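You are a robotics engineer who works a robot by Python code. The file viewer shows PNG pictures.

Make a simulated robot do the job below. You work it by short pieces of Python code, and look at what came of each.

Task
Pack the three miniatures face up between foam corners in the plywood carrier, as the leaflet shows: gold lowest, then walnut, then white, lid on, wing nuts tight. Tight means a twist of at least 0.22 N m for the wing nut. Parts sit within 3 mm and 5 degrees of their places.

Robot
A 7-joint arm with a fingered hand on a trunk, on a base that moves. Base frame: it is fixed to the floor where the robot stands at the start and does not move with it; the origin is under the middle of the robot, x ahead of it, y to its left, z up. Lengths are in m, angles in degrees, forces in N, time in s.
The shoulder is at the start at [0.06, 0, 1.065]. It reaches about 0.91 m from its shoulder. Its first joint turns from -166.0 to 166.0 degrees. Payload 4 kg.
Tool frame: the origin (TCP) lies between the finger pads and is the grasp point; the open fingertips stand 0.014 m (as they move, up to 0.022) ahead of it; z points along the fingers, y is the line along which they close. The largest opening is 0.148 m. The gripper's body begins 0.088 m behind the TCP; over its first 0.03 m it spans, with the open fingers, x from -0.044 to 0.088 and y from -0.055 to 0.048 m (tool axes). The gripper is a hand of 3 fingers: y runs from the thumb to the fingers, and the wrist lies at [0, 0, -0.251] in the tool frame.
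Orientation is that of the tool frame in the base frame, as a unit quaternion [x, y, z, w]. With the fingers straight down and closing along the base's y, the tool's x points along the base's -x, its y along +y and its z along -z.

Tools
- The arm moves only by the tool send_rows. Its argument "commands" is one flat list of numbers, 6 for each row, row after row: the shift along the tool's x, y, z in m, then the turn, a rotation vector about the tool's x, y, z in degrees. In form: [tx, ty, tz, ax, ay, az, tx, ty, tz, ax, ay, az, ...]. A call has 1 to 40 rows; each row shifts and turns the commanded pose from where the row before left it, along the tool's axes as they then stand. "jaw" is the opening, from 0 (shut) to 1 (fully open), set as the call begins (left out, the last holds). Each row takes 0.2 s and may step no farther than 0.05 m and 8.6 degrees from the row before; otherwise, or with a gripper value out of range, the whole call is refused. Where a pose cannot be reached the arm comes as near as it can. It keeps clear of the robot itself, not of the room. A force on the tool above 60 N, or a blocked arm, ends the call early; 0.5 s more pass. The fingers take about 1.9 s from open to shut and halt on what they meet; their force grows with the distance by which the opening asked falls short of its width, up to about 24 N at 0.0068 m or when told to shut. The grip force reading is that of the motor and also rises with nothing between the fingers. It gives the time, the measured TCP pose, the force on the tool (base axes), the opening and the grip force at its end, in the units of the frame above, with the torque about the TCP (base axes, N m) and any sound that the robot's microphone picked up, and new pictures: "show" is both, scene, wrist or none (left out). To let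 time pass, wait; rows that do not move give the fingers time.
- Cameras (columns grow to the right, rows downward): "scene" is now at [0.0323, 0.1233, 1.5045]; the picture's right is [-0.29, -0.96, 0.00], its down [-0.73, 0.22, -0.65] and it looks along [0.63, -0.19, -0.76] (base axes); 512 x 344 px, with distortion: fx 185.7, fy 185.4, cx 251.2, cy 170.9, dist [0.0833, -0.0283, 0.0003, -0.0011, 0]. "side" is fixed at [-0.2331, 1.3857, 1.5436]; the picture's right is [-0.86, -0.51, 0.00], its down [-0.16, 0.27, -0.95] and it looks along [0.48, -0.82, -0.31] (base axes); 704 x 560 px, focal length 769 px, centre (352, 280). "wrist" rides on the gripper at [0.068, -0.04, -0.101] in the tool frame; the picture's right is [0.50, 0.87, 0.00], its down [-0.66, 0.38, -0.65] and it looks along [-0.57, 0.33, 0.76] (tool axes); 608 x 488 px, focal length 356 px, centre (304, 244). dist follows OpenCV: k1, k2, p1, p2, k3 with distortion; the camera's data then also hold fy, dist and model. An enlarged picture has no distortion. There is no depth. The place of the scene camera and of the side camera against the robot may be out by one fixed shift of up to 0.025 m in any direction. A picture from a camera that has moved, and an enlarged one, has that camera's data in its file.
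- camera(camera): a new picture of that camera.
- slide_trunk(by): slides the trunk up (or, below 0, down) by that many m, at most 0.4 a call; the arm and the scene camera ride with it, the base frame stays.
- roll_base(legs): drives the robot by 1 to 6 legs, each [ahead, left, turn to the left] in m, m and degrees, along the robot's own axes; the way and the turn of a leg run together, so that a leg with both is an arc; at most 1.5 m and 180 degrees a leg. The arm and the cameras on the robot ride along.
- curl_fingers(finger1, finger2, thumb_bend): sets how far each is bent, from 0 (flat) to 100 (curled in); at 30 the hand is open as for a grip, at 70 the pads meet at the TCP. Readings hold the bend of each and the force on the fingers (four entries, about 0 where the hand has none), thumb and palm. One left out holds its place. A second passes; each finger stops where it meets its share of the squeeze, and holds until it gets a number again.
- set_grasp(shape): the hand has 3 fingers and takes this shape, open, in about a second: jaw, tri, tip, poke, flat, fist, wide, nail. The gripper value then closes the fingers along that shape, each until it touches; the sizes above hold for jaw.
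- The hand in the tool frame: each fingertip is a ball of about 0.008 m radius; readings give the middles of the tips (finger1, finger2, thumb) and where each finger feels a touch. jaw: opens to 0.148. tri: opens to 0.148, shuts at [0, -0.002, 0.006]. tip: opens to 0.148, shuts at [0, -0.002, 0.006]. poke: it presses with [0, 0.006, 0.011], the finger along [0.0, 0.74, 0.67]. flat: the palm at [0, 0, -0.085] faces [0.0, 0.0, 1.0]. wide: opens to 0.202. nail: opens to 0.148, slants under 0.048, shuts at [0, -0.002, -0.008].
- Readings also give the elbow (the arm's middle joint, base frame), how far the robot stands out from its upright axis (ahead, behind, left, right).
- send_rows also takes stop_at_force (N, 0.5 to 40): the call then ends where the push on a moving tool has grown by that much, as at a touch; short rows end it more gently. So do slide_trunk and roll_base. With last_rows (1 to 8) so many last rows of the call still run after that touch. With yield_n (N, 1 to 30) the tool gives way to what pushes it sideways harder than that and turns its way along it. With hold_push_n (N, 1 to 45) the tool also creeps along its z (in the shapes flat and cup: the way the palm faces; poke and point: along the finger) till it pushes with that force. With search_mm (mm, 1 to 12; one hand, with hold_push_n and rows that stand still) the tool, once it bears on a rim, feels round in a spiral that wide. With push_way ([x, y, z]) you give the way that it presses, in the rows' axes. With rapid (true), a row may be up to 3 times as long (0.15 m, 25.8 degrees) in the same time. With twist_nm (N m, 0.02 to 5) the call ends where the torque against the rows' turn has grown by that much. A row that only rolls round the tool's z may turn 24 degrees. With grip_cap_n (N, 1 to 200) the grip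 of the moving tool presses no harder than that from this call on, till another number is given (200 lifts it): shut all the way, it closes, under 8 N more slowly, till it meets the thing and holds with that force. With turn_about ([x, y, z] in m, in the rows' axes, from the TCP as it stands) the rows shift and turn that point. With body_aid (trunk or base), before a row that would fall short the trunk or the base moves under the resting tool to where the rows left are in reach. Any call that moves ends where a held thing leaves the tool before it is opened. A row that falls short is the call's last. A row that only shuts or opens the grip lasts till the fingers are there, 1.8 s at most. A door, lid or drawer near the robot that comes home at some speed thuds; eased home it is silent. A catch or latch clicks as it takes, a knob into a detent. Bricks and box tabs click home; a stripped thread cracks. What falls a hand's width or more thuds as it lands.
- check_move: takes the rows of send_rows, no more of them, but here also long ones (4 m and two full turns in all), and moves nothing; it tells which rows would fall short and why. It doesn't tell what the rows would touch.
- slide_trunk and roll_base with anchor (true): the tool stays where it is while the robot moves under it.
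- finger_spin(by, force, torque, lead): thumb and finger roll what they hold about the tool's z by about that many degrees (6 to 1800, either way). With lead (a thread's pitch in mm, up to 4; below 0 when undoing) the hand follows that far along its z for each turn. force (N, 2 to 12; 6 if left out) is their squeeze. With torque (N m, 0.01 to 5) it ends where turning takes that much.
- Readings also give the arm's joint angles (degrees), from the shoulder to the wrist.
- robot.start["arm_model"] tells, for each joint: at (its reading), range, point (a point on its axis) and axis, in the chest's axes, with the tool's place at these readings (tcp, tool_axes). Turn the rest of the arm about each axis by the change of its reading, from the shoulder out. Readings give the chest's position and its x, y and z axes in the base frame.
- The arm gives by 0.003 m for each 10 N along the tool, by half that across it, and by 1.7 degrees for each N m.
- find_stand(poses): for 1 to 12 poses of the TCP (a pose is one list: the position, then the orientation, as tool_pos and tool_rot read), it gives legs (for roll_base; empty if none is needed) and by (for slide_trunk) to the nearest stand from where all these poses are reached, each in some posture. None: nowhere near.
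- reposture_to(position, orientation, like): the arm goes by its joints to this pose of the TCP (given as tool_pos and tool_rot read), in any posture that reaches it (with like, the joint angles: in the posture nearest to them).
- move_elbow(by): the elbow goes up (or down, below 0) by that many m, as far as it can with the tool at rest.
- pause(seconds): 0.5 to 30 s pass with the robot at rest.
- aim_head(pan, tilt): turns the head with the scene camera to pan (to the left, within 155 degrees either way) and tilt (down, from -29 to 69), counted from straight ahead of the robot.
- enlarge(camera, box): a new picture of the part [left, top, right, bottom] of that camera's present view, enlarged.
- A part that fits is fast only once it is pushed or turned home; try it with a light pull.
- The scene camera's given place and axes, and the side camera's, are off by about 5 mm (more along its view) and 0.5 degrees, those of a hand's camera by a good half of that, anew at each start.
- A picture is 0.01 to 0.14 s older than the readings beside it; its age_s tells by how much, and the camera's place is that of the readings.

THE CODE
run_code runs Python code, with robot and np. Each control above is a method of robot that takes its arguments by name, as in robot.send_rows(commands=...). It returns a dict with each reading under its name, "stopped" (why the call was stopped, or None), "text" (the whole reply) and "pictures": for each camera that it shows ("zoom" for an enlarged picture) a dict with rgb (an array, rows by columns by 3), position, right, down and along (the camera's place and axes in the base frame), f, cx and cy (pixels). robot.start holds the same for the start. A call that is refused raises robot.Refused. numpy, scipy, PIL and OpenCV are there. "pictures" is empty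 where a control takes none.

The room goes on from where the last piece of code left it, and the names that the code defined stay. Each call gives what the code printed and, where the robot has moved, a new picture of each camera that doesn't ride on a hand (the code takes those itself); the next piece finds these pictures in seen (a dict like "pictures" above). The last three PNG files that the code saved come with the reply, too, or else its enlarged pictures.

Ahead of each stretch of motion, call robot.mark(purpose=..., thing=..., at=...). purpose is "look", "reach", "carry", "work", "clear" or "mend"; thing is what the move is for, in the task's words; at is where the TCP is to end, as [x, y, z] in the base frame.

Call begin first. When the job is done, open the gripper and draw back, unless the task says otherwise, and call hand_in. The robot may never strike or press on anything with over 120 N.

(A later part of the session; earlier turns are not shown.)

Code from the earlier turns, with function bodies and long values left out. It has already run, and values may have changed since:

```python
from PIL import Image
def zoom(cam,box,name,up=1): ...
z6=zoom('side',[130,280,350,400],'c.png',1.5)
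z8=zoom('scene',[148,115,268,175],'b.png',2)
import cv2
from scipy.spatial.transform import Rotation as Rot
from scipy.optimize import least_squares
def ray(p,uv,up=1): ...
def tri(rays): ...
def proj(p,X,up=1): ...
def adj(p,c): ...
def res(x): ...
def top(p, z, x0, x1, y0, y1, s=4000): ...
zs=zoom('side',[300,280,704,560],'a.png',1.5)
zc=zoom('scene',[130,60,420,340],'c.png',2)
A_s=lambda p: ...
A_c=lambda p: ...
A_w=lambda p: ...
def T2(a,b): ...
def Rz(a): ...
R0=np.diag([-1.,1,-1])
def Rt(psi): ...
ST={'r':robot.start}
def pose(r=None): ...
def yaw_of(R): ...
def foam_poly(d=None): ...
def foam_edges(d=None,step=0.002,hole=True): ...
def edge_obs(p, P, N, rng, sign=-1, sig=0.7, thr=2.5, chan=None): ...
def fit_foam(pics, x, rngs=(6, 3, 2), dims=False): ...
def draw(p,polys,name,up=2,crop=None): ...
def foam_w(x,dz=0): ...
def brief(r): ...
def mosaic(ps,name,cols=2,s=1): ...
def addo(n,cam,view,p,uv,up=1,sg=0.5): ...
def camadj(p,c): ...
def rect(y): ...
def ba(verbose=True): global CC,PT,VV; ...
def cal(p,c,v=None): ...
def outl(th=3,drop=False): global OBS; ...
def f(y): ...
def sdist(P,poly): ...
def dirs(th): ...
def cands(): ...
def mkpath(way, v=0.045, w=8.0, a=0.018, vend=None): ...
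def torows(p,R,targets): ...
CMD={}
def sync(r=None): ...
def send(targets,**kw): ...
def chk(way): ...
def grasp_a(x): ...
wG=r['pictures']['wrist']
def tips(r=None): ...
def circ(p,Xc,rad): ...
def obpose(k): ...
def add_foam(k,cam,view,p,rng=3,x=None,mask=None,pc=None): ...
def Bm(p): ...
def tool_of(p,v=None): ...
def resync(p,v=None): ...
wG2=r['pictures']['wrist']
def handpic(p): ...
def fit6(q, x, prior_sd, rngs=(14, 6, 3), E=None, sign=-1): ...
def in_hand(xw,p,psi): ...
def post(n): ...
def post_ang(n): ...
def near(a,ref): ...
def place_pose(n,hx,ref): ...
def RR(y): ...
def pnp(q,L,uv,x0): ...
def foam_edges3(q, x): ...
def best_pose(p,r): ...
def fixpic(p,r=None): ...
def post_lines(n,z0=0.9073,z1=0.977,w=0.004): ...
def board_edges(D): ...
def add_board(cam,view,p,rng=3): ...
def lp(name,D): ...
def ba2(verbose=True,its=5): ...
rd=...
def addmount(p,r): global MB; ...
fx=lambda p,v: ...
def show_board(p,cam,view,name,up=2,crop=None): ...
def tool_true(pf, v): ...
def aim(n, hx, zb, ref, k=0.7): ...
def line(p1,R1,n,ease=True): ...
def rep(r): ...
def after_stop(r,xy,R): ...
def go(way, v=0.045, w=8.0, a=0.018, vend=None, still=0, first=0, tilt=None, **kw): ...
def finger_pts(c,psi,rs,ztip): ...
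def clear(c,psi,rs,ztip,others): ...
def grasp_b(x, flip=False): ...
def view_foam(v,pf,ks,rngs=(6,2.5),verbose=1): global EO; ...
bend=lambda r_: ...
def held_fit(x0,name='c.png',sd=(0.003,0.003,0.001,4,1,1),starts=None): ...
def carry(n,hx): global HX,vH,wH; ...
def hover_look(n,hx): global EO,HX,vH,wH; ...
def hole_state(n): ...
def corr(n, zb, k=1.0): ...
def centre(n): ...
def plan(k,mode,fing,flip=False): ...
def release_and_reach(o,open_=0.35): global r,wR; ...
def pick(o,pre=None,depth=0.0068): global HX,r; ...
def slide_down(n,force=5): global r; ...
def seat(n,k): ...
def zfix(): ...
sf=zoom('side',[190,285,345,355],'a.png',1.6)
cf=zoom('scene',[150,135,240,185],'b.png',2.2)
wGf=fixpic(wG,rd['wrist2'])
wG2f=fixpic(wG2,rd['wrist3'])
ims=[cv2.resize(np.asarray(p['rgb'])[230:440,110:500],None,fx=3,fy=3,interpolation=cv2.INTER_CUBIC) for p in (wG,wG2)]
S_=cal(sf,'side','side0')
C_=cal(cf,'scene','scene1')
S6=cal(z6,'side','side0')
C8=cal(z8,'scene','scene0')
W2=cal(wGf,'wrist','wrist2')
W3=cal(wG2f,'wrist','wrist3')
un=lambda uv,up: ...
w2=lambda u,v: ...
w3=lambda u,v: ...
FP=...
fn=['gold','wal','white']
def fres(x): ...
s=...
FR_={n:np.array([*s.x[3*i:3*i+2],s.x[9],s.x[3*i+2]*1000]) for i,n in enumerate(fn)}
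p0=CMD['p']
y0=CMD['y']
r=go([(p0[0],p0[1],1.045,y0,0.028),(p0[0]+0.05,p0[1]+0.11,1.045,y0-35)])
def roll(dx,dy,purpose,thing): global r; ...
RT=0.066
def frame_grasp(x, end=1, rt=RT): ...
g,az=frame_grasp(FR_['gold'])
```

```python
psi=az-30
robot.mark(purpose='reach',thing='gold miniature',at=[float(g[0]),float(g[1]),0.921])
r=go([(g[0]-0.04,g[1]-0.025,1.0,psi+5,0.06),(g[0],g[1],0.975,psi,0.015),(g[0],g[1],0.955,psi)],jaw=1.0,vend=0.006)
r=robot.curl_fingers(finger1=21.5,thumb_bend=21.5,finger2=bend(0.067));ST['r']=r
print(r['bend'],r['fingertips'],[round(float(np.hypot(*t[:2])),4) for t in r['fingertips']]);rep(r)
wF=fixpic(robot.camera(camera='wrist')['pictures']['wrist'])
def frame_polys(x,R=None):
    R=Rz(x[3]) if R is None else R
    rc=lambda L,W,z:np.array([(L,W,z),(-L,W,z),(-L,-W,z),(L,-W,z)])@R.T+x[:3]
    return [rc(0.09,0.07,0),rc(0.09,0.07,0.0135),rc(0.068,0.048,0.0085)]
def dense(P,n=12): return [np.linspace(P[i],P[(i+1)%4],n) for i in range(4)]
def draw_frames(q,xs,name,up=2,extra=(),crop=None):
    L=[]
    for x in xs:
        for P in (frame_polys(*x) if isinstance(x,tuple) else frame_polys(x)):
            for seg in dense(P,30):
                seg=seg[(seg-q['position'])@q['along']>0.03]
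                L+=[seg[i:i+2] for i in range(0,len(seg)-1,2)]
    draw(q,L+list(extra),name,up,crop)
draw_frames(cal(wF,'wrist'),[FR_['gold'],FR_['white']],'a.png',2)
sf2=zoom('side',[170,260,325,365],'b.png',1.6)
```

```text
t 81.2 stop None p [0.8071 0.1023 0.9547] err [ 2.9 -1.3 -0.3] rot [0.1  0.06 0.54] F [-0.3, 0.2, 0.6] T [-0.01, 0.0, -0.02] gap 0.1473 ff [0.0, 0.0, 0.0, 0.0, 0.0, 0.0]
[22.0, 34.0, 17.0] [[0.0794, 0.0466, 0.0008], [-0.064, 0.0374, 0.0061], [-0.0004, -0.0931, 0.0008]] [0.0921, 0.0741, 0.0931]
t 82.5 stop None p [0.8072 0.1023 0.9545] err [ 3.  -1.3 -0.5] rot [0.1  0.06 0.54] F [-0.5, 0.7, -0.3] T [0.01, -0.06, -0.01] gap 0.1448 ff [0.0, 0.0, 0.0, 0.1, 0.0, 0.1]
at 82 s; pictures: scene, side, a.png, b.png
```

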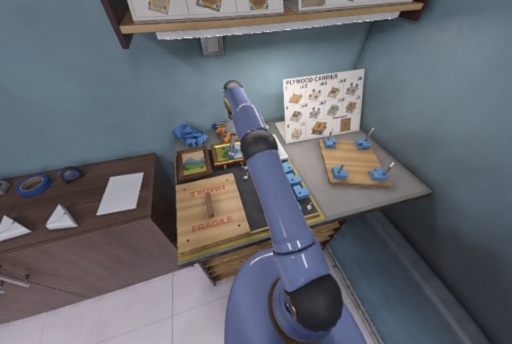

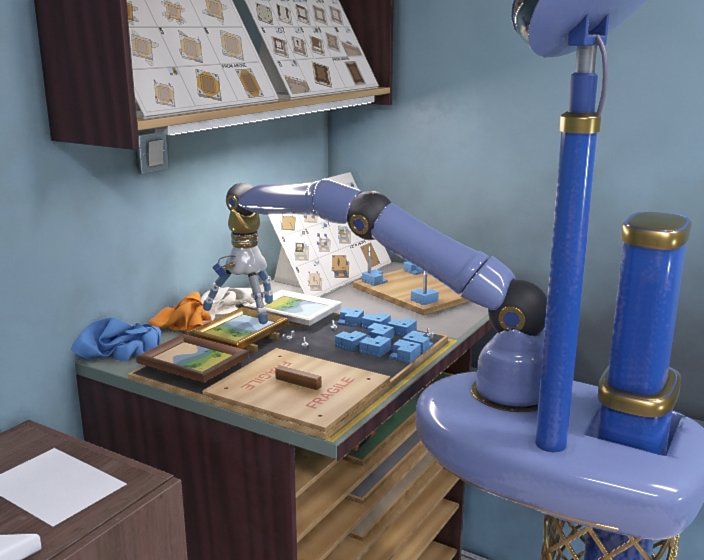

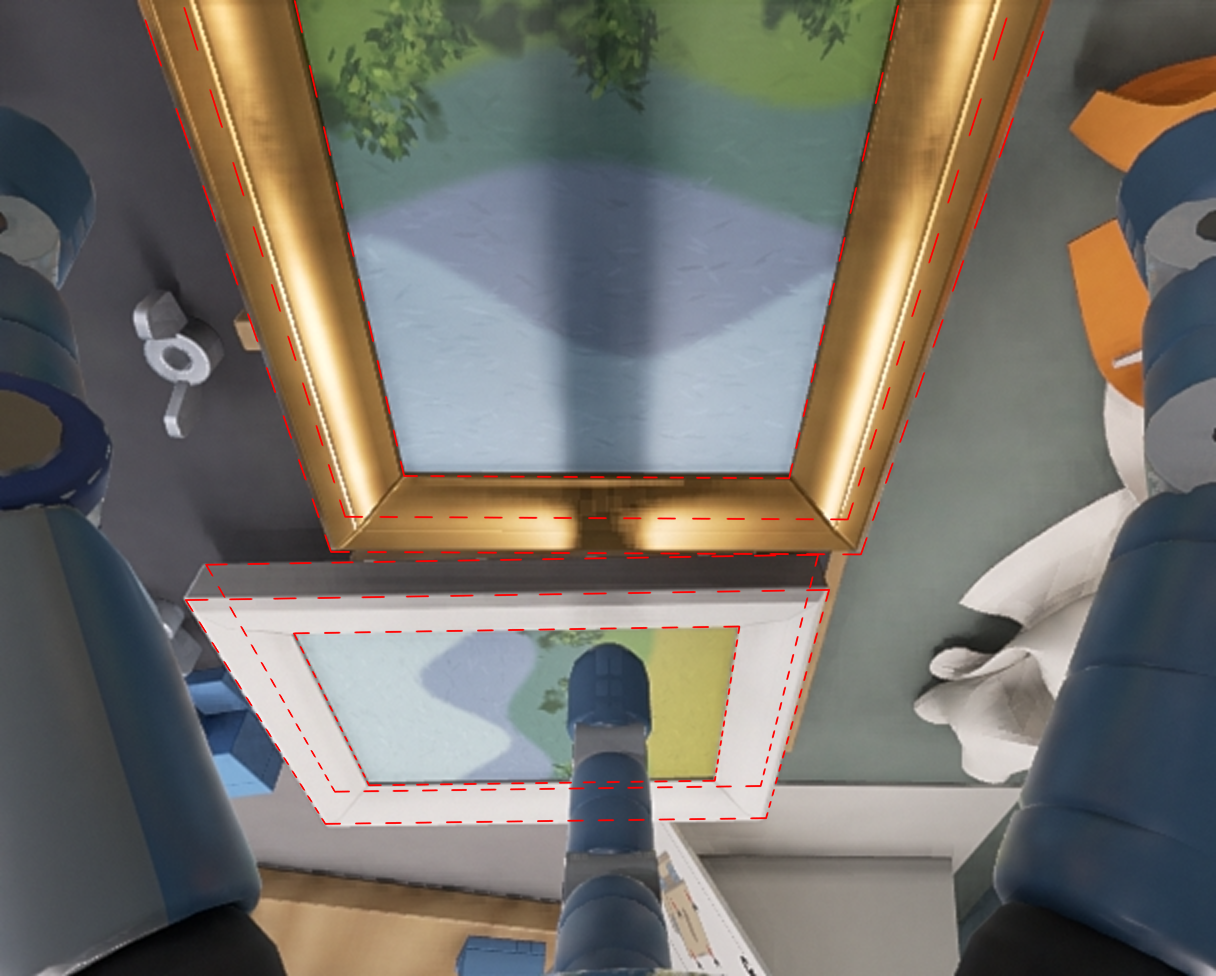

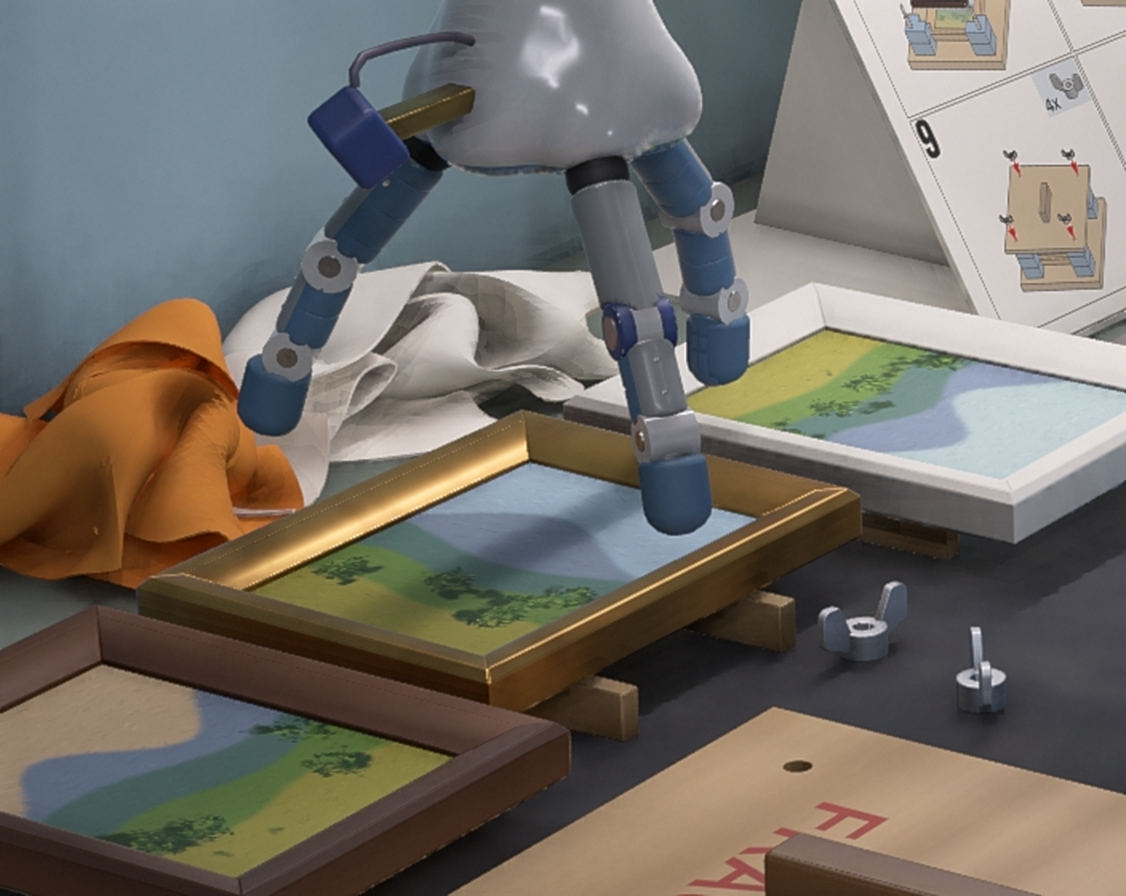

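```python
def fing(r): print('bend',r['bend'],'r',[round(float(np.hypot(*t[:2])),4) for t in r['fingertips']],r['fingertips'],'ff',r['finger forces'],r.get('touch'))
r=robot.pause(seconds=0.5);ST['r']=r;fing(r);rep(r)
```

```text
bend [22.0, 37.0, 22.0] r [0.0921, 0.0691, 0.0931] [[0.0794, 0.0466, 0.0008], [-0.0597, 0.0347, 0.0057], [-0.0004, -0.0931, 0.0008]] ff [0.0, 0.0, 0.0, 0.1, 0.0, 0.1] None
t 83.0 stop None p [0.8072 0.1023 0.9545] err [ 3.  -1.3 -0.5] rot [0.1  0.06 0.54] F [-0.4, -0.3, -0.6] T [0.0, 0.01, -0.01] gap 0.1447 ff [0.0, 0.0, 0.0, 0.1, 0.0, 0.1]
at 83 s; pictures: scene, side
```

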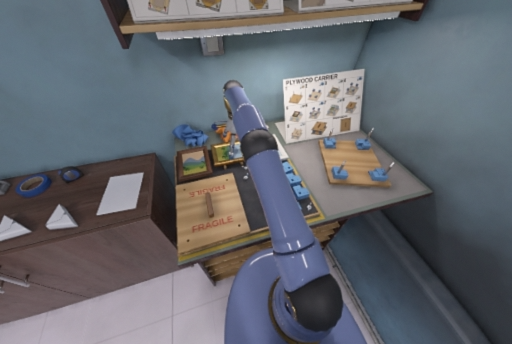

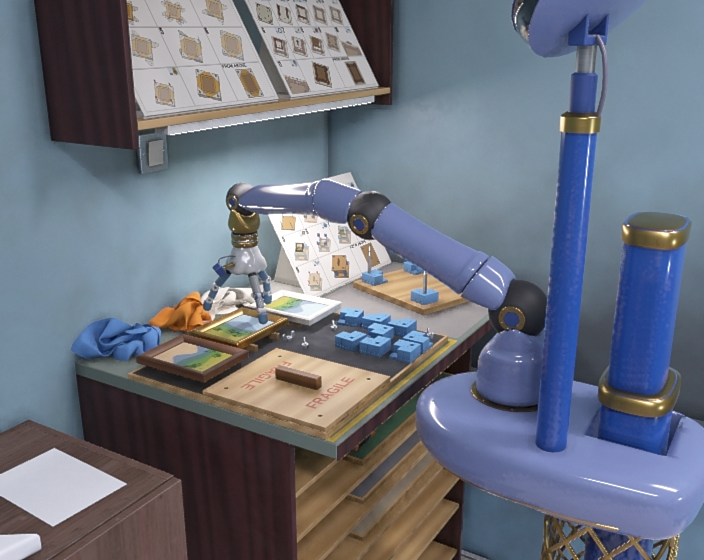

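```python
r=robot.curl_fingers(finger1=16,thumb_bend=16);ST['r']=r;fing(r)
def frame_edges(q,x,R):
    out=[];c=R.T@(q['position']-x[:3])
    for (L,W,z),inner in (((0.068,0.048,0.0085),True),((0.09,0.07,0.0135),False)):
        sq=np.array([(-L,-W),(L,-W),(L,W),(-L,W)])
        for i in range(4):
            p_,q_=sq[i],sq[(i+1)%4];t=(q_-p_)/np.linalg.norm(q_-p_);nr=np.array([t[1],-t[0]]);facing=(c[:2]-p_)@nr
            if inner and facing>0.06: continue
            zz=z if (inner or facing<0) else 0
            out+=[[*(p_+(q_-p_)*s_),zz,*nr,0] for s_ in np.linspace(.04,.96,30)]
    E=np.array(out);P=E[:,:3]@R.T+x[:3];ok=(P-q['position'])@q['along']>0.03;E,P=E[ok],P[ok];uv=proj(q,P);Hh,W_=np.asarray(q['rgb']).shape[:2]
    return E[(uv[:,0]>4)&(uv[:,0]<W_-5)&(uv[:,1]>4)&(uv[:,1]<Hh-5)]
def fit_frame(q,x0,sd=(0.004,0.004,0.0005,3,0.1,0.1),rngs=(5,3,2)):
    x0=np.r_[x0,0,0][:6];E=frame_edges(q,x0,RR(x0));x,n,e,R=fit6(q,x0,sd,rngs,E,sign=0);print('frame',x[:3],np.round(x[3:],2),n,'/',len(E),round(e,2));return x
wF=fixpic(robot.camera(camera='wrist')['pictures']['wrist']);q=cal(wF,'wrist')
xg=fit_frame(q,FR_['gold']);xw=fit_frame(q,FR_['white'])
t=q['position']-Bm(q)@Bm(handpic(wF)).T@handpic(wF)['position'];err=t-CMD['p'];print('err',err)
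rt=float(np.hypot(*r['fingertips'][1][:2]));g,az=frame_grasp(xg,1,rt);psi=az-30;d=Rz(az)@[1,0,0];tip=g+d*rt
print('gap at tip',(Rz(-xg[3])@(tip-xg[:3]))[0]-0.09,-(Rz(-xw[3])@(tip-xw[:3]))[1]-0.07,rt,g)
tg=g[:2]-err[:2]
r=go([(tg[0],tg[1],0.947,psi-0.4,0.004),(tg[0],tg[1],0.9372-err[2],psi-0.4)],a=0.004,still=1)
wF=fixpic(robot.camera(camera='wrist')['pictures']['wrist']);q=cal(wF,'wrist');fing(r)
xg=fit_frame(q,xg);xw=fit_frame(q,xw)
def tips_cam(q,r): h=handpic(q);Rh=Bm(q)@Bm(h).T;t=q['position']-Rh@h['position'];return t,t+np.array(r['fingertips'])@(Rh@R0).T
t,T=tips_cam(q,r);print('tips in gold',(T-xg[:3])@Rz(xg[3]),'third in white',(T[1]-xw[:3])@Rz(xw[3]))
draw_frames(q,[xg,xw],'a.png',2,[circ(q,t_,0.008) for t_ in T])
sf2=zoom('side',[170,260,325,365],'b.png',1.6)
```

```text
bend [16.0, 38.0, 15.0] r [0.0984, 0.067, 0.0977] [[0.0855, 0.0487, -0.0027], [-0.0575, 0.0344, 0.0057], [0.0005, -0.0977, -0.003]] ff [0.1, 0.0, 0.0, 0.0, 0.0, 0.1] None
frame [0.8051 0.1364 0.9093] [-91.8   -0.02   0.02] 110 / 144 0.34
frame [ 0.7758 -0.0407  0.9102] [179.84  -0.08  -0.  ] 174 / 210 0.52
err [ 0.0032 -0.0014 -0.    ]
gap at tip 0.007999999999999993 0.00917777519643305 0.06700455208416814 [0.8041 0.1054 0.9093]
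t 85.2 stop None p [0.8035 0.1057 0.9352] err [ 2.6 -1.1 -2. ] rot [ 0.06 -0.1   0.35] F [0.5, 0.3, 0.1] T [-0.02, 0.0, -0.02] gap 0.1544 ff [0.0, 0.0, 0.0, 0.0, 0.0, 0.1]
bend [16.0, 38.0, 15.0] r [0.0984, 0.067, 0.0977] [[0.0855, 0.0487, -0.0027], [-0.0575, 0.0344, 0.0057], [0.0005, -0.0977, -0.003]] ff [0.0, 0.0, 0.0, 0.0, 0.0, 0.1] None
frame [0.805  0.1364 0.9084] [-91.78  -0.01   0.04] 104 / 148 0.28
frame [ 0.7758 -0.0403  0.9095] [179.7   -0.13  -0.02] 177 / 210 0.48
tips in gold [[-0.0188  0.0846  0.0299]
 [ 0.0977  0.0005  0.0214]
 [-0.0188 -0.0847  0.0302]] third in white [-0.0262 -0.0792  0.0203]
at 85 s; pictures: scene, side, a.png, b.png
```

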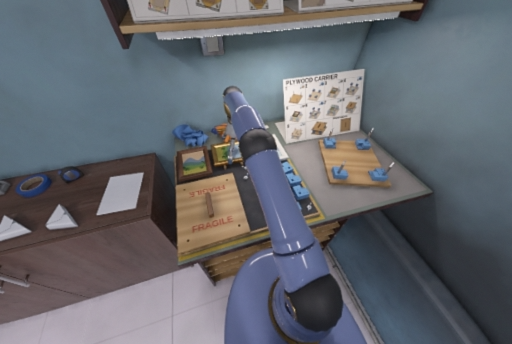

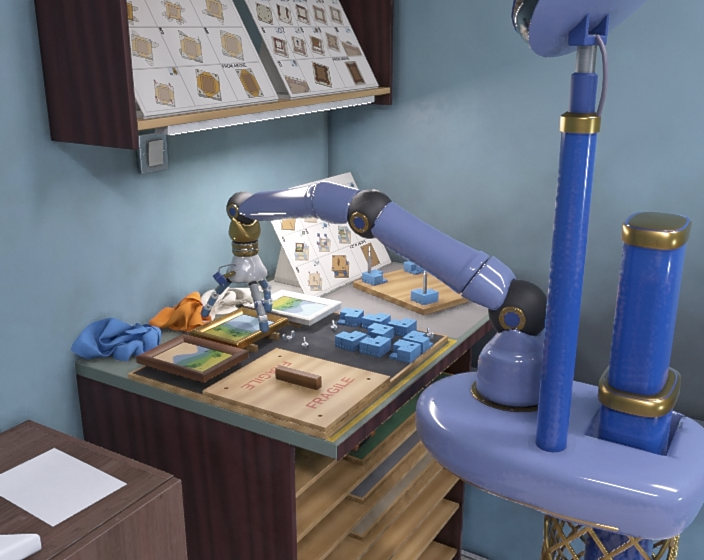

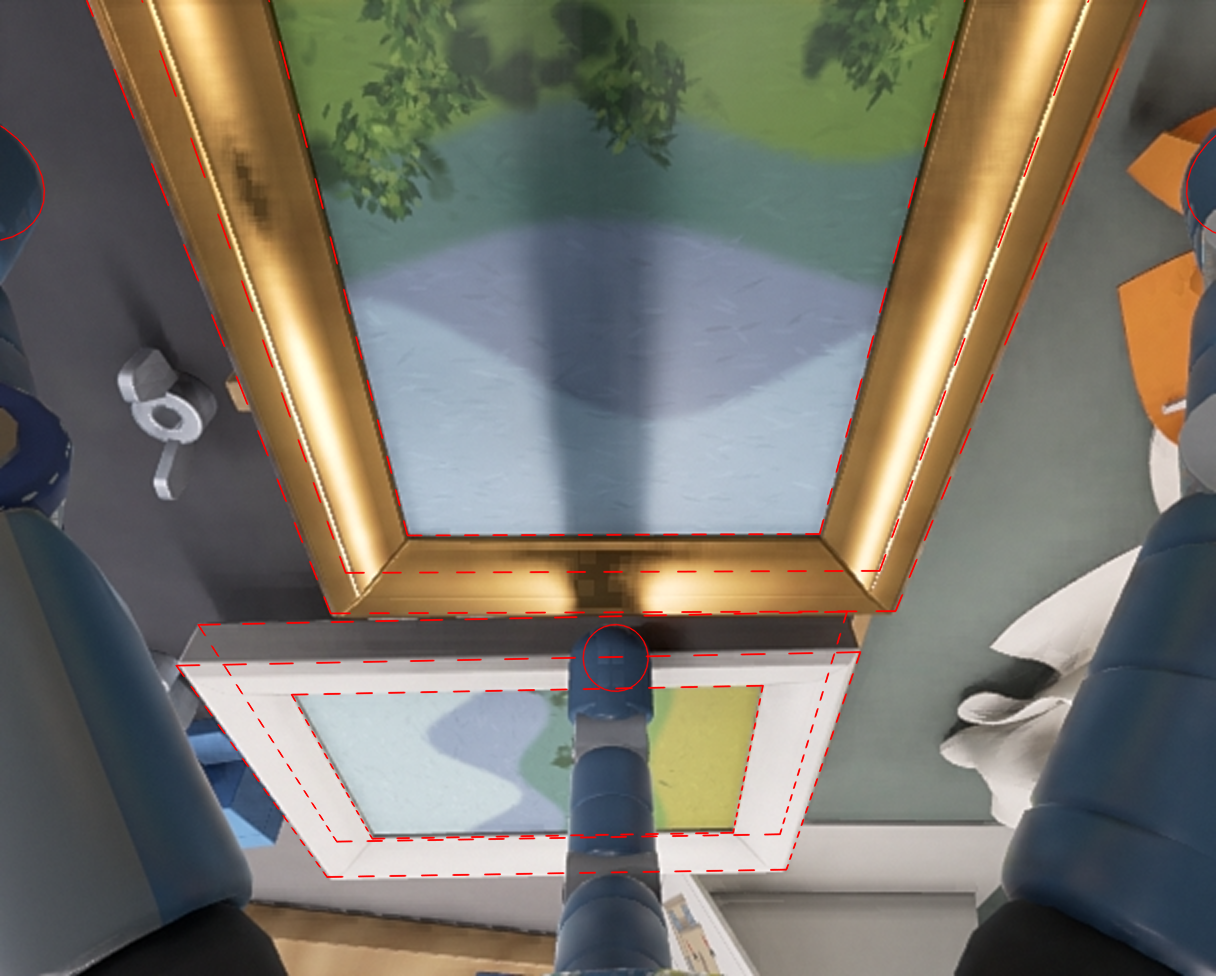

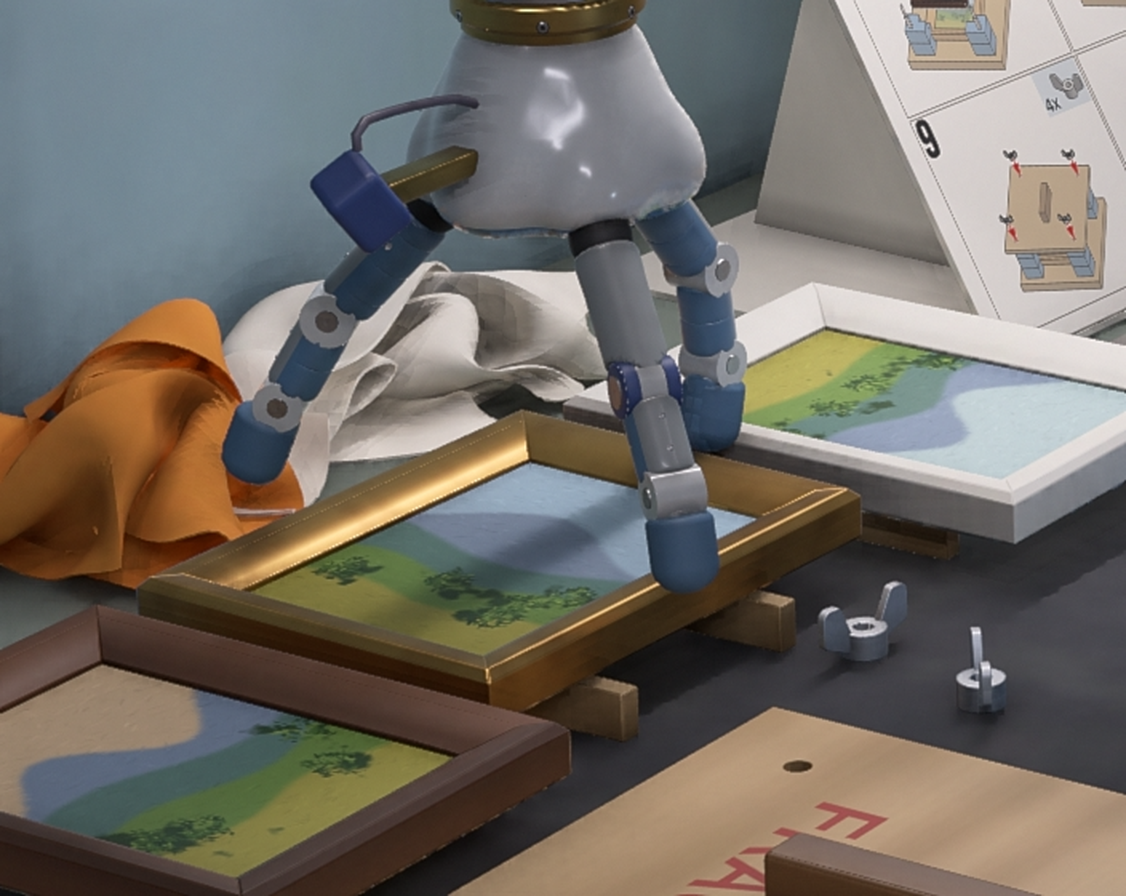

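```python
p0=CMD['p'].copy();Rc=CMD['R'];dd=-d
steps=[(0.002,-0.001),(0.004,-0.0025),(0.0055,-0.004),(0.005,-0.007),(0.004,-0.011),(0.004,-0.0143)]
r=robot.send_rows(commands=torows(CMD['p'],Rc,[(p0+dd*a_+[0,0,b_],Rc) for a_,b_ in steps]),stop_at_force=6);ST['r']=r
print(r['stopped'])
if not r['stopped']: CMD['p']=p0+dd*steps[-1][0]+[0,0,steps[-1][1]]
rep(r);fing(r)
wF=fixpic(robot.camera(camera='wrist')['pictures']['wrist']);q=cal(wF,'wrist')
xg=fit_frame(q,xg+np.r_[dd*0.005,0,0,0],rngs=(8,4,2));xw=fit_frame(q,xw)
t,T=tips_cam(q,r);print('tips in gold',(T-xg[:3])@Rz(xg[3]),'third in white',(T[1]-xw[:3])@Rz(xw[3]))
draw_frames(q,[xg,xw],'a.png',1.5,[circ(q,t_,0.008) for t_ in T])
sf2=zoom('side',[170,260,325,365],'b.png',1.3)
```

```text
None
t 86.9 stop None p [0.8022 0.1089 0.9224] err [ 1.1 -1.9 -0.5] rot [-0.31  0.09  0.35] F [0.5, -2.2, 1.7] T [-0.11, 0.0, 0.0] gap 0.1544 ff [0.1, 3.2, 0.1, 0.0, 0.0, 0.0]
bend [16.0, 37.0, 14.0] r [0.0984, 0.0677, 0.0977] [[0.0855, 0.0487, -0.0027], [-0.0588, 0.0336, 0.0063], [0.0005, -0.0977, -0.003]] ff [0.1, 3.2, 0.1, 0.0, 0.0, 0.0] [None, [-0.0545, 0.0323, 0.0084], None]
frame [0.8051 0.1419 0.9083] [-91.5    0.01   0.04] 58 / 147 0.14
frame [ 0.7755 -0.0398  0.9104] [180.01  -0.19   0.01] 150 / 210 0.39
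tips in gold [[-0.0159  0.0834  0.0167]
 [ 0.1009 -0.0026  0.0082]
 [-0.0168 -0.0859  0.0171]] third in white [-0.0243 -0.0809  0.0061]
at 87 s; pictures: scene, side, a.png, b.png
```

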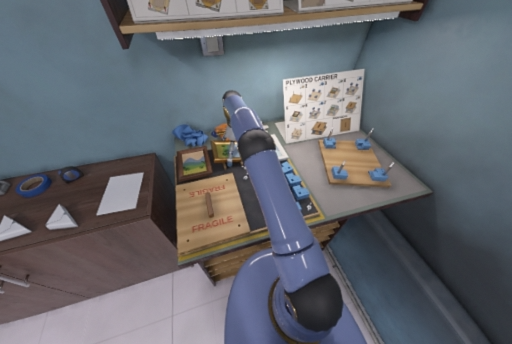

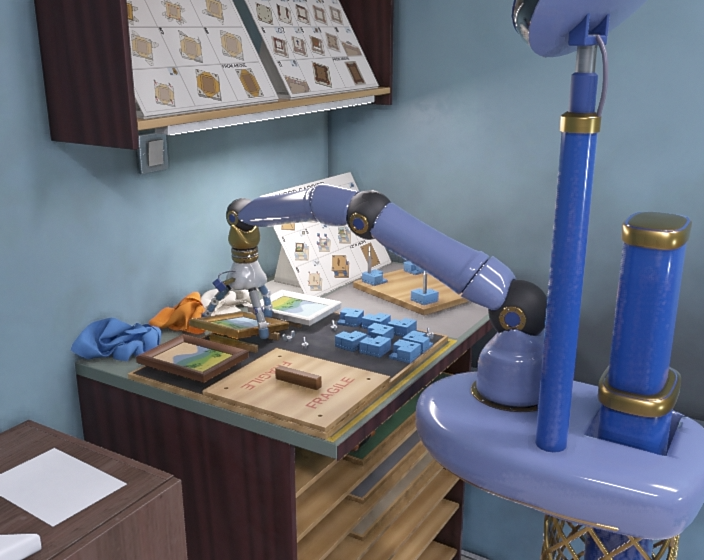

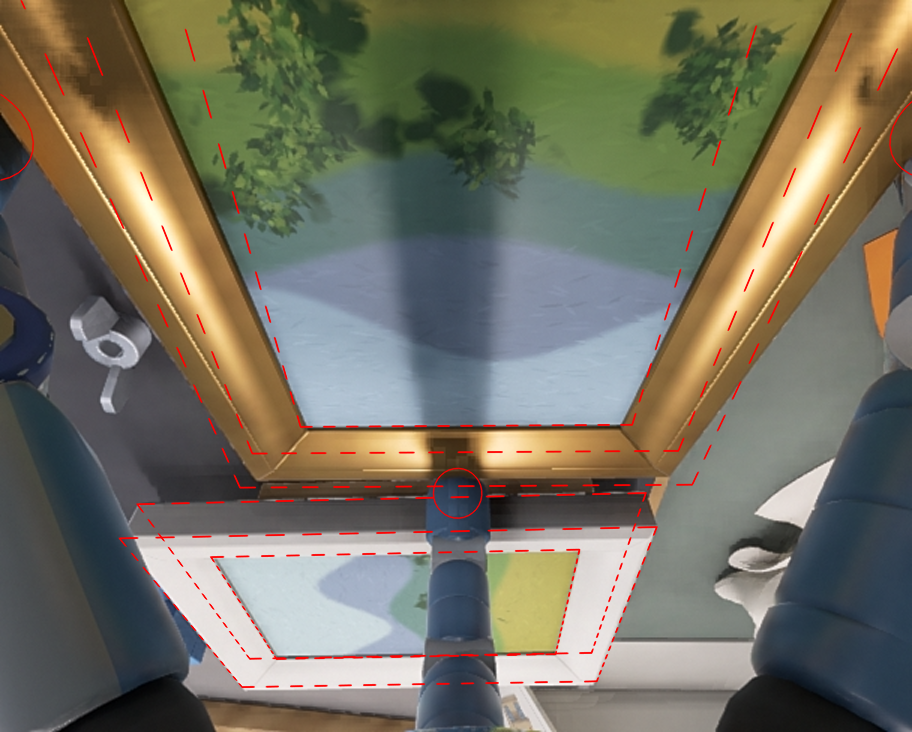

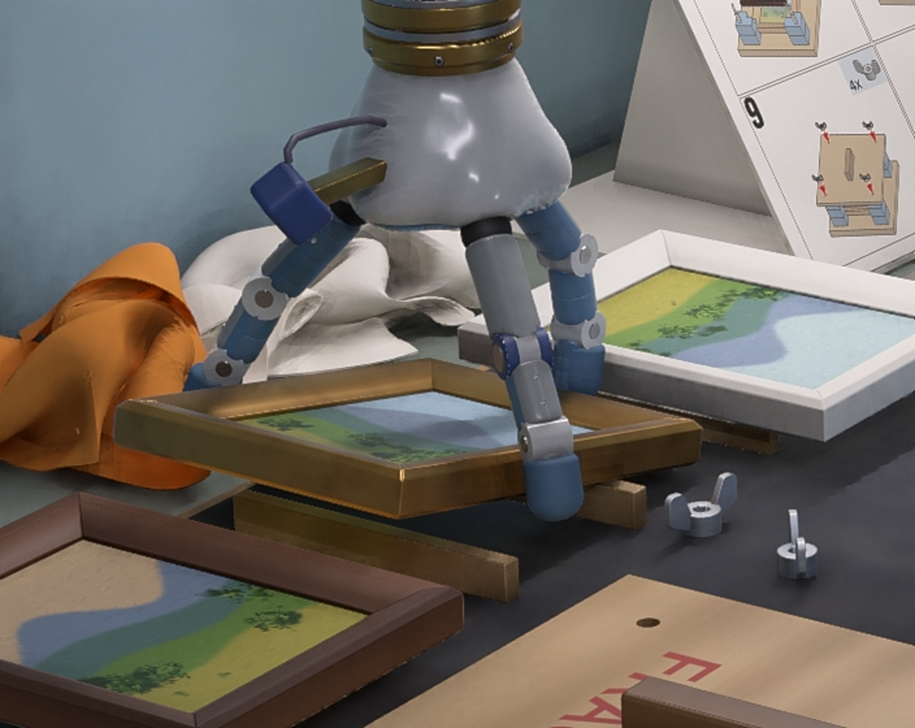

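```python
best=None
for tl in (10,12,14):
  for sl in (0,0.003):
    R_=Rot.from_rotvec(np.radians([tl,0,0])).as_matrix();piv=np.array([0.805,0.0985,0.909]);c=piv+R_@(np.array([0.805,0.1364+sl,0.909])-piv)
    x0=np.r_[c,-91.8,tl,0];E=frame_edges(q,x0,RR(x0));o=fit6(q,x0,(0.004,0.004,0.004,2,3,1),(10,6,3,2),E,sign=0);print(o[0],o[1],len(E))
    if best is None or o[1]>best[1]: best=o
xt=best[0];print('tips in gold',(T-xt[:3])@RR(xt))
draw_frames(cal(sf2,'side','side0'),[(xt,RR(xt))],'a.png',1.3)
```

```text
[  0.805    0.1333   0.9164 -92.0393  11.7717  -0.021 ] 130 151
[  0.8051   0.1363   0.9171 -91.9895  11.973   -0.0142] 125 147
[  0.8051   0.1362   0.917  -91.9943  11.9909  -0.0264] 127 150
[  0.8051   0.1363   0.9171 -91.993   11.9855  -0.0224] 127 149
[  0.8051   0.1362   0.917  -91.9943  11.9993  -0.0267] 127 151
[  0.8051   0.1362   0.9171 -91.9923  11.9946  -0.0242] 126 149
tips in gold [[-0.0266  0.083   0.0038]
 [ 0.0903 -0.002   0.0189]
 [-0.0258 -0.0863  0.0032]]
at 87 s; pictures: a.png
```

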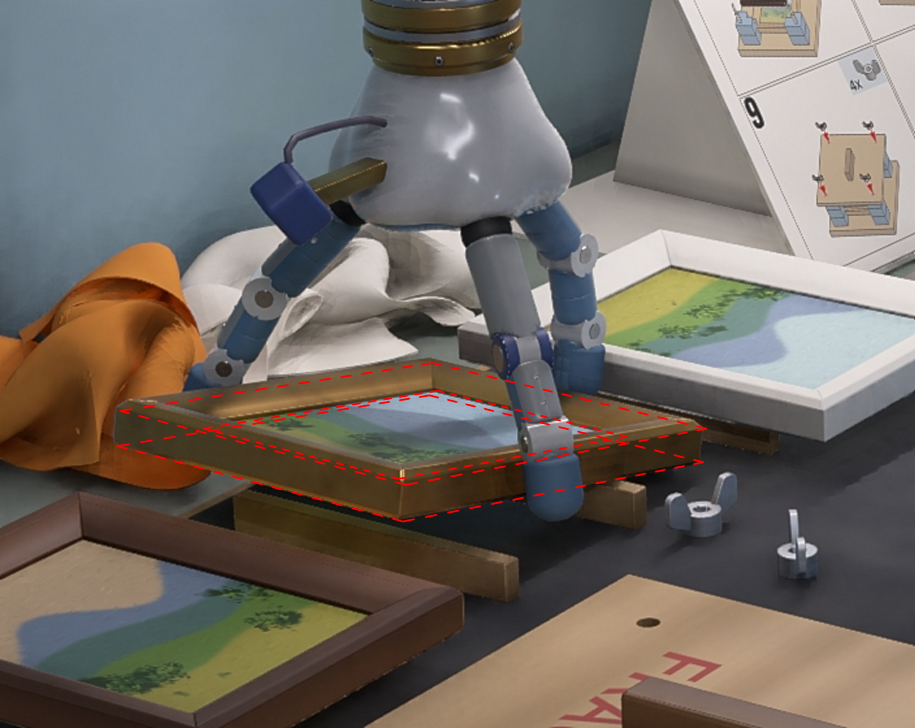

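```python
p0=CMD['p'].copy();Rc=CMD['R']
robot.mark(purpose='mend',thing='gold miniature',at=[float(p0[0]),float(p0[1]-0.004),float(p0[2]+0.009)])
steps=[(0,0.002),(0,0.005),(-0.0005,0.008),(-0.0015,0.0095),(-0.0028,0.0098),(-0.004,0.0095)]
r=send([(p0+dd*a_+[0,0,b_],Rc) for a_,b_ in steps]);rep(r);fing(r);print(r['text'][-200:])
wF=fixpic(robot.camera(camera='wrist')['pictures']['wrist']);q=cal(wF,'wrist')
xg=fit_frame(q,[0.805,0.1364,0.909,-91.8],sd=(0.004,0.004,0.0005,3,1,0.3),rngs=(8,4,2));xw=fit_frame(q,FR_['white'])
t,T=tips_cam(q,r);print('tips in gold',(T-xg[:3])@Rz(xg[3]),'third in white',(T[1]-xw[:3])@Rz(xw[3]))
draw_frames(q,[xg,xw],'a.png',1.5,[circ(q,t_,0.008) for t_ in T])
sf2=zoom('side',[170,260,325,365],'b.png',1.3)
draw_frames(cal(sf2,'side','side0'),[FR_['gold'],FR_['white']],'b.png',1.3,[circ(cal(sf2,'side','side0'),t_,0.008) for t_ in tips()])
```

```text
t 88.5 stop None p [0.8029 0.1041 0.9305] err [ 2.  -2.7 -1.9] rot [-0.16  0.04  0.35] F [-0.2, 0.9, 0.3] T [0.02, -0.01, -0.01] gap 0.1544 ff [0.0, 0.1, 0.0, 0.0, 0.1, 0.1]
bend [16.0, 38.0, 15.0] r [0.0984, 0.0671, 0.0972] [[0.0855, 0.0487, -0.0027], [-0.058, 0.0338, 0.0066], [0.0, -0.0972, -0.0029]] ff [0.0, 0.1, 0.0, 0.0, 0.1, 0.1] None
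.1]
stands out: [0.785, 0.353, 0.319, 0.313]
chest position: [0.1168, 0.0921, 1.0653]
chest axes: [[1.0, -0.0005, -0.0002], [0.0005, 1.0, -0.0001], [0.0002, 0.0001, 1.0]]
head pan, tilt: [-16.7, 49.2]
frame [0.8057 0.1362 0.9085] [-92.27  -0.36   0.3 ] 110 / 148 0.26
frame [ 0.7762 -0.0417  0.9102] [179.81  -0.09  -0.01] 169 / 210 0.51
tips in gold [[-0.0186  0.0833  0.025 ]
 [ 0.0989 -0.0005  0.0159]
 [-0.0162 -0.0858  0.0254]] third in white [-0.0249 -0.0791  0.0142]
at 89 s; pictures: scene, side, a.png, b.png
```

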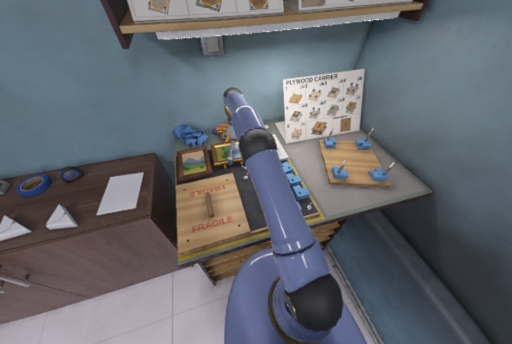

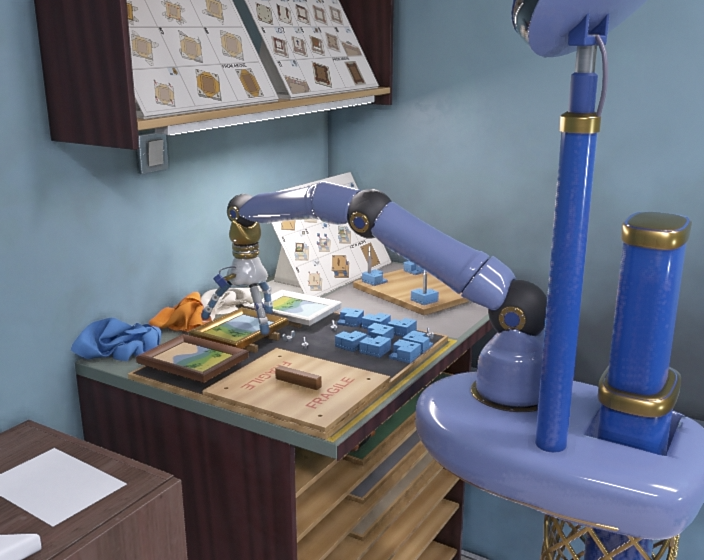

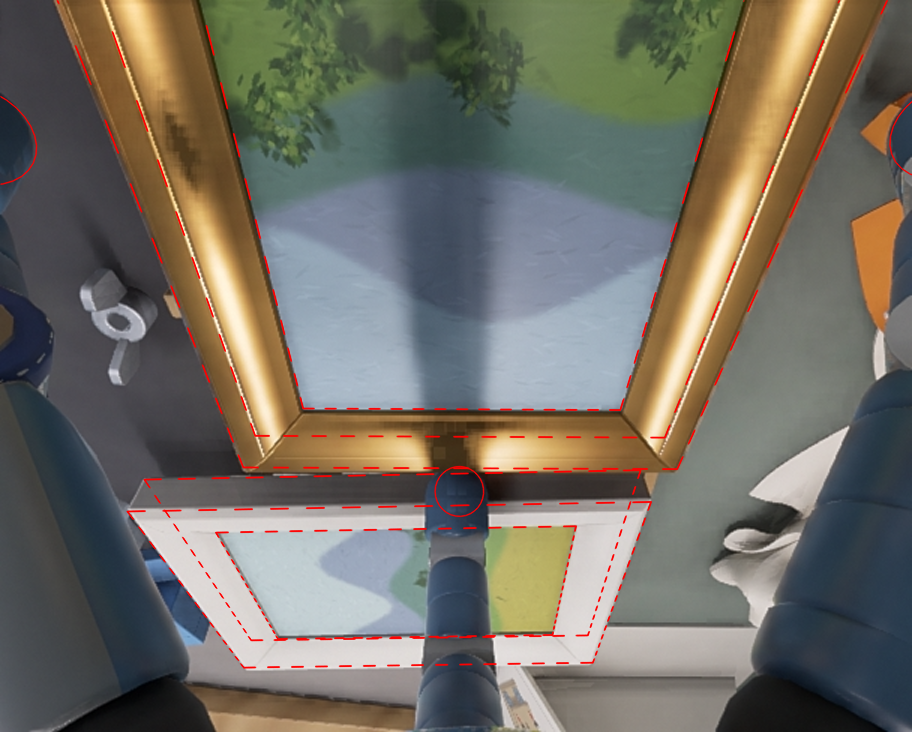

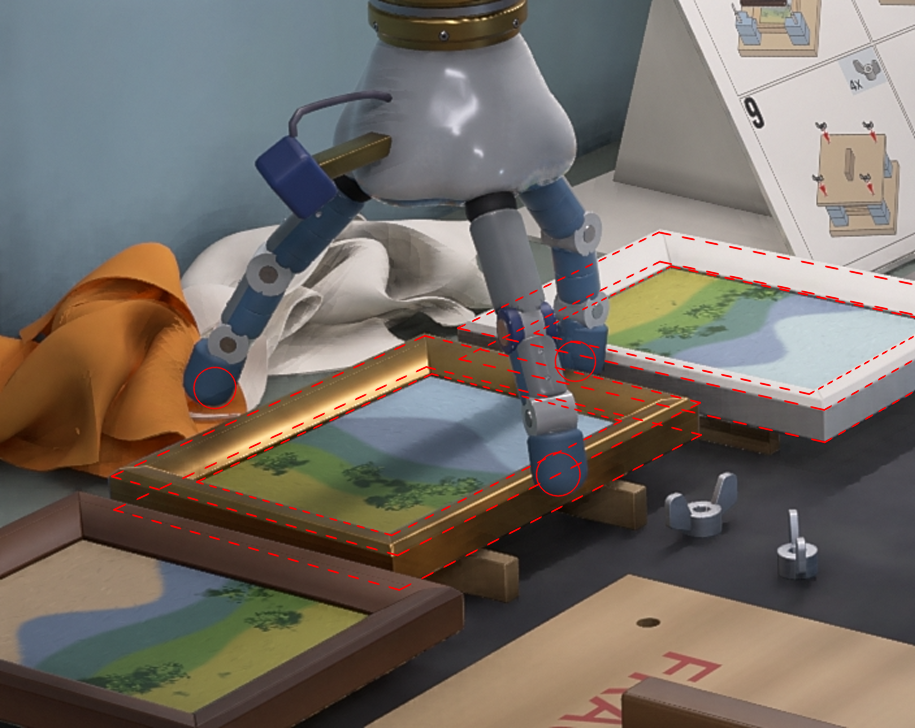

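```python
p0=CMD['p'].copy();Rc=CMD['R'];tip=T[1]-t
ax=np.cross(d,[0,0,1.]);dR=Rot.from_rotvec(ax*np.radians(1.5)).as_matrix();print((dR@d)[2])
p1=p0+tip-dR@tip+d*0.0004+np.array([0.001,0,-0.0100]);R1=dR@Rc
robot.mark(purpose='reach',thing='gold miniature',at=[float(v) for v in p1])
tg=line(p1,R1,4,False)
r=robot.send_rows(commands=torows(CMD['p'],Rc,tg),stop_at_force=2.5);ST['r']=r
print(r['stopped'])
if not r['stopped']: CMD['p']=p1;CMD['R']=R1
rep(r);fing(r)
wF=fixpic(robot.camera(camera='wrist')['pictures']['wrist']);q=cal(wF,'wrist')
xg=fit_frame(q,xg,sd=(0.004,0.004,0.001,3,2,0.3),rngs=(8,4,2));xw=fit_frame(q,FR_['white'])
t,T=tips_cam(q,r);print('tips in gold',(T-xg[:3])@RR(xg),'third in white',(T[1]-xw[:3])@Rz(xw[3]))
draw_frames(q,[(xg,RR(xg)),xw],'a.png',1.5,[circ(q,t_,0.008) for t_ in T])
sf2=zoom('side',[170,260,325,365],'b.png',1.3)
```

```text
0.02617694830787316
None
t 89.8 stop None p [0.8032 0.1054 0.9197] err [ 1.3 -1.2 -1. ] rot [-0.15  0.1   0.35] F [-0.7, 1.5, 0.1] T [-0.03, -0.02, 0.03] gap 0.1545 ff [0.1, 0.9, 0.1, 0.1, 0.1, 0.0]
bend [16.0, 38.0, 15.0] r [0.0984, 0.0671, 0.0972] [[0.0855, 0.0487, -0.0027], [-0.0585, 0.0328, 0.0045], [0.0, -0.0972, -0.0029]] ff [0.1, 0.9, 0.1, 0.1, 0.1, 0.0] [None, [-0.0656, 0.0372, -0.001], None]
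frame [0.8055 0.1367 0.9085] [-92.33  -0.38   0.27] 104 / 147 0.1
frame [ 0.7755 -0.0428  0.9103] [179.23  -0.04  -0.01] 165 / 210 0.44
tips in gold [[-0.0189  0.0834  0.0134]
 [ 0.0987 -0.0014  0.0085]
 [-0.0165 -0.0856  0.013 ]] third in white [-0.0235 -0.0814  0.0073]
at 90 s; pictures: scene, side, a.png, b.png
```

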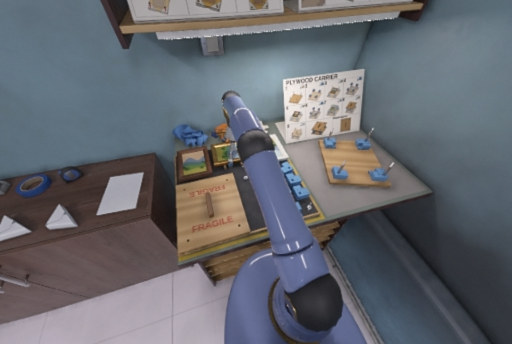

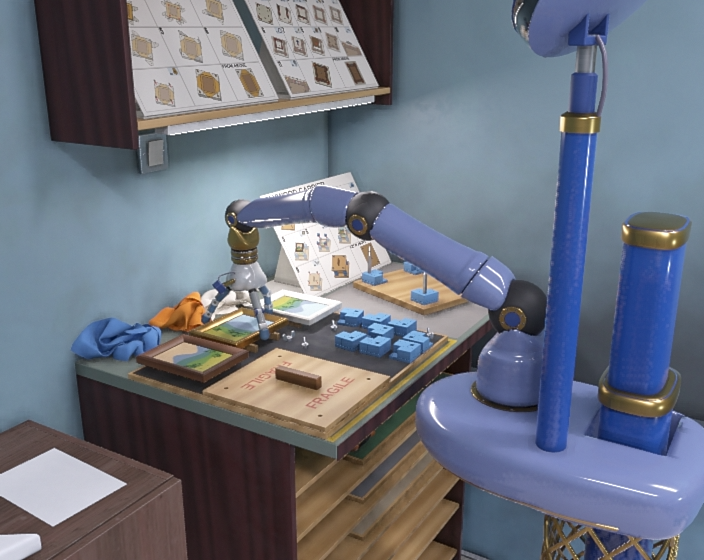

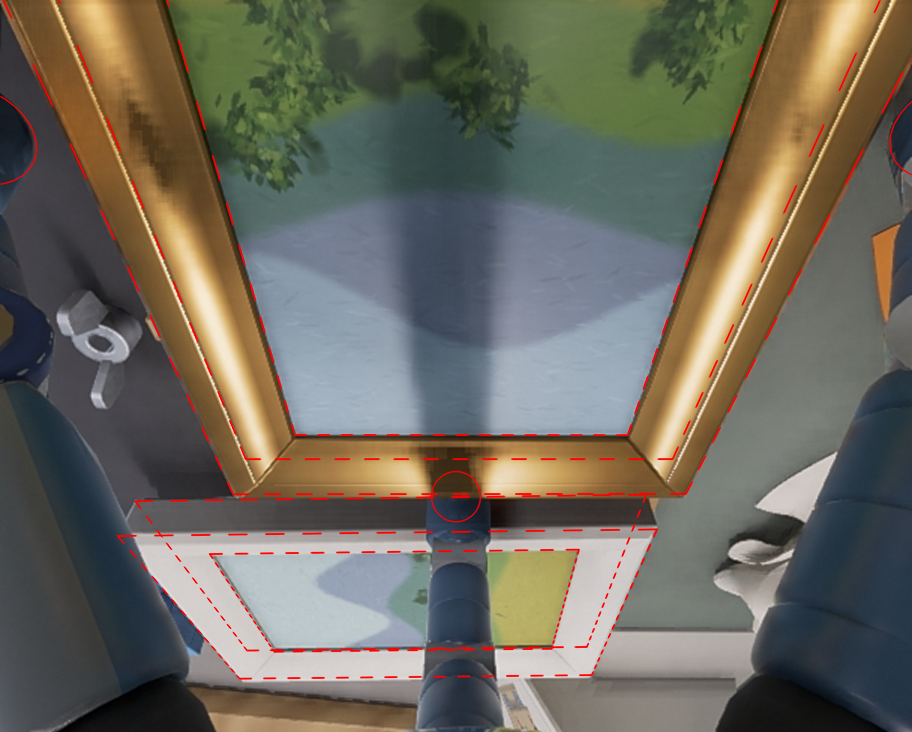

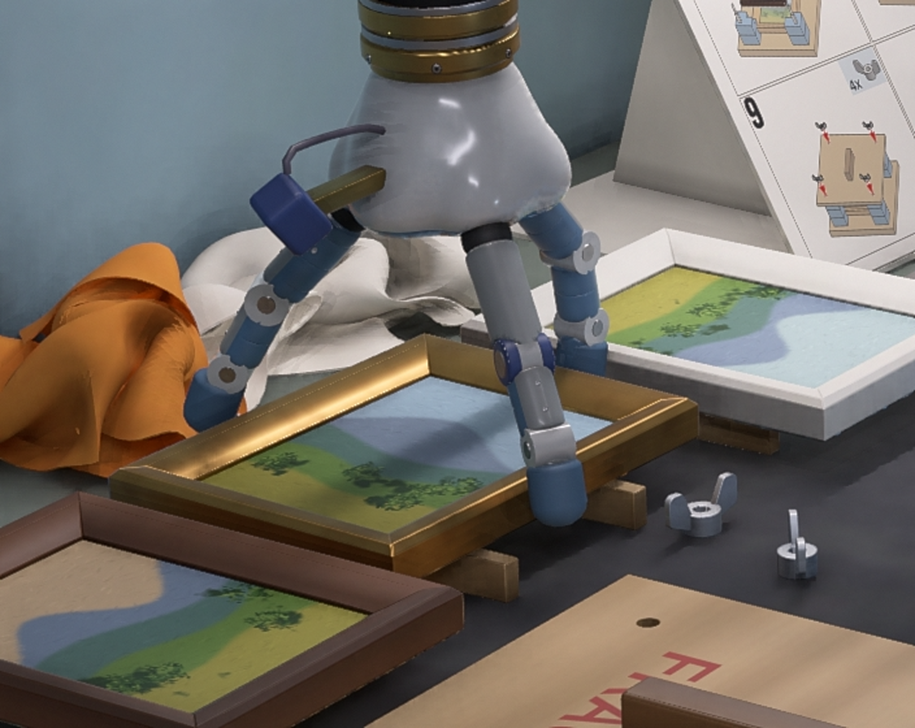

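```python
r=send([(CMD['p']+[0.001,0,-0.001],CMD['R'])],grip_cap_n=16)
r=robot.curl_fingers(finger1=27.5,thumb_bend=27.5,finger2=40.5);ST['r']=r;fing(r)
r=robot.pause(seconds=0.5);ST['r']=r;fing(r);rep(r)
def held_frame(x0,name='a.png',sd=(0.004,0.004,0.002,3,2,2),rngs=(10,5,3,2)):
    p=robot.camera(camera='wrist')['pictures']['wrist'];q=handpic(p);best=None
    for dxy in [(0,0),(0.002,0),(-0.002,0),(0,0.002),(0,-0.002)]:
        x1=np.array(x0,float)+[*dxy,0,0,0,0];E=frame_edges(q,x1,RR(x1));o=fit6(q,x1,sd,rngs,E,sign=0)
        if best is None or o[1]>best[1]: best=o
    x=best[0];print('frame in hand',np.round(x[:3]*1000,1),np.round(x[3:],2),best[1],'/',len(E),round(best[2],2))
    if name: draw_frames(q,[(x,RR(x))],name,1.5)
    return x
def to_hand(xw,t,Rh):
    xw=np.r_[xw,0,0][:6];Rl=Rh.T@RR(xw);a_=np.degrees(np.arctan2(Rl[1,0],Rl[0,0]));tl=np.degrees(Rot.from_matrix(Rl@Rz(-a_)).as_rotvec())
    return np.r_[Rh.T@(xw[:3]-t),a_,tl[:2]]
p,R=pose();x0=to_hand(xg,p,R@R0);print(x0);HF=held_frame(x0)
```

```text
bend [23.0, 39.0, 28.0] r [0.0906, 0.0653, 0.0858] [[0.0768, 0.0481, 0.0019], [-0.0559, 0.0337, 0.0058], [-0.0003, -0.0858, 0.005]] ff [7.3, 4.3, 0.1, 0.0, 12.0, 0.0] [[0.0726, 0.0416, -0.0043], [-0.0506, 0.0303, 0.0056], [0.0031, -0.0795, -0.0032]]
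bend [23.0, 39.0, 30.0] r [0.0906, 0.0653, 0.0855] [[0.0768, 0.0481, 0.0019], [-0.0559, 0.0337, 0.0058], [-0.0004, -0.0855, 0.0052]] ff [7.4, 4.3, 0.1, 0.0, 12.0, 0.0] [[0.0736, 0.042, -0.0045], [-0.0517, 0.0309, 0.0061], [0.0033, -0.0792, -0.0025]]
t 92.3 stop None p [0.8032 0.1059 0.92  ] err [ 0.3 -0.7  0.3] rot [0.1  0.36 0.34] F [-3.3, -0.1, 4.8] T [0.12, 0.21, 0.02] gap 0.139 ff [7.4, 4.3, 0.1, 0.0, 12.0, 0.0]
[-0.0277 -0.0144 -0.0108 29.5194 -0.4297  0.9418]
frame in hand [-25.7 -12.1 -11. ] [29.43 -0.42  1.26] 128 / 147 0.17
at 92 s; pictures: scene, side, a.png
```

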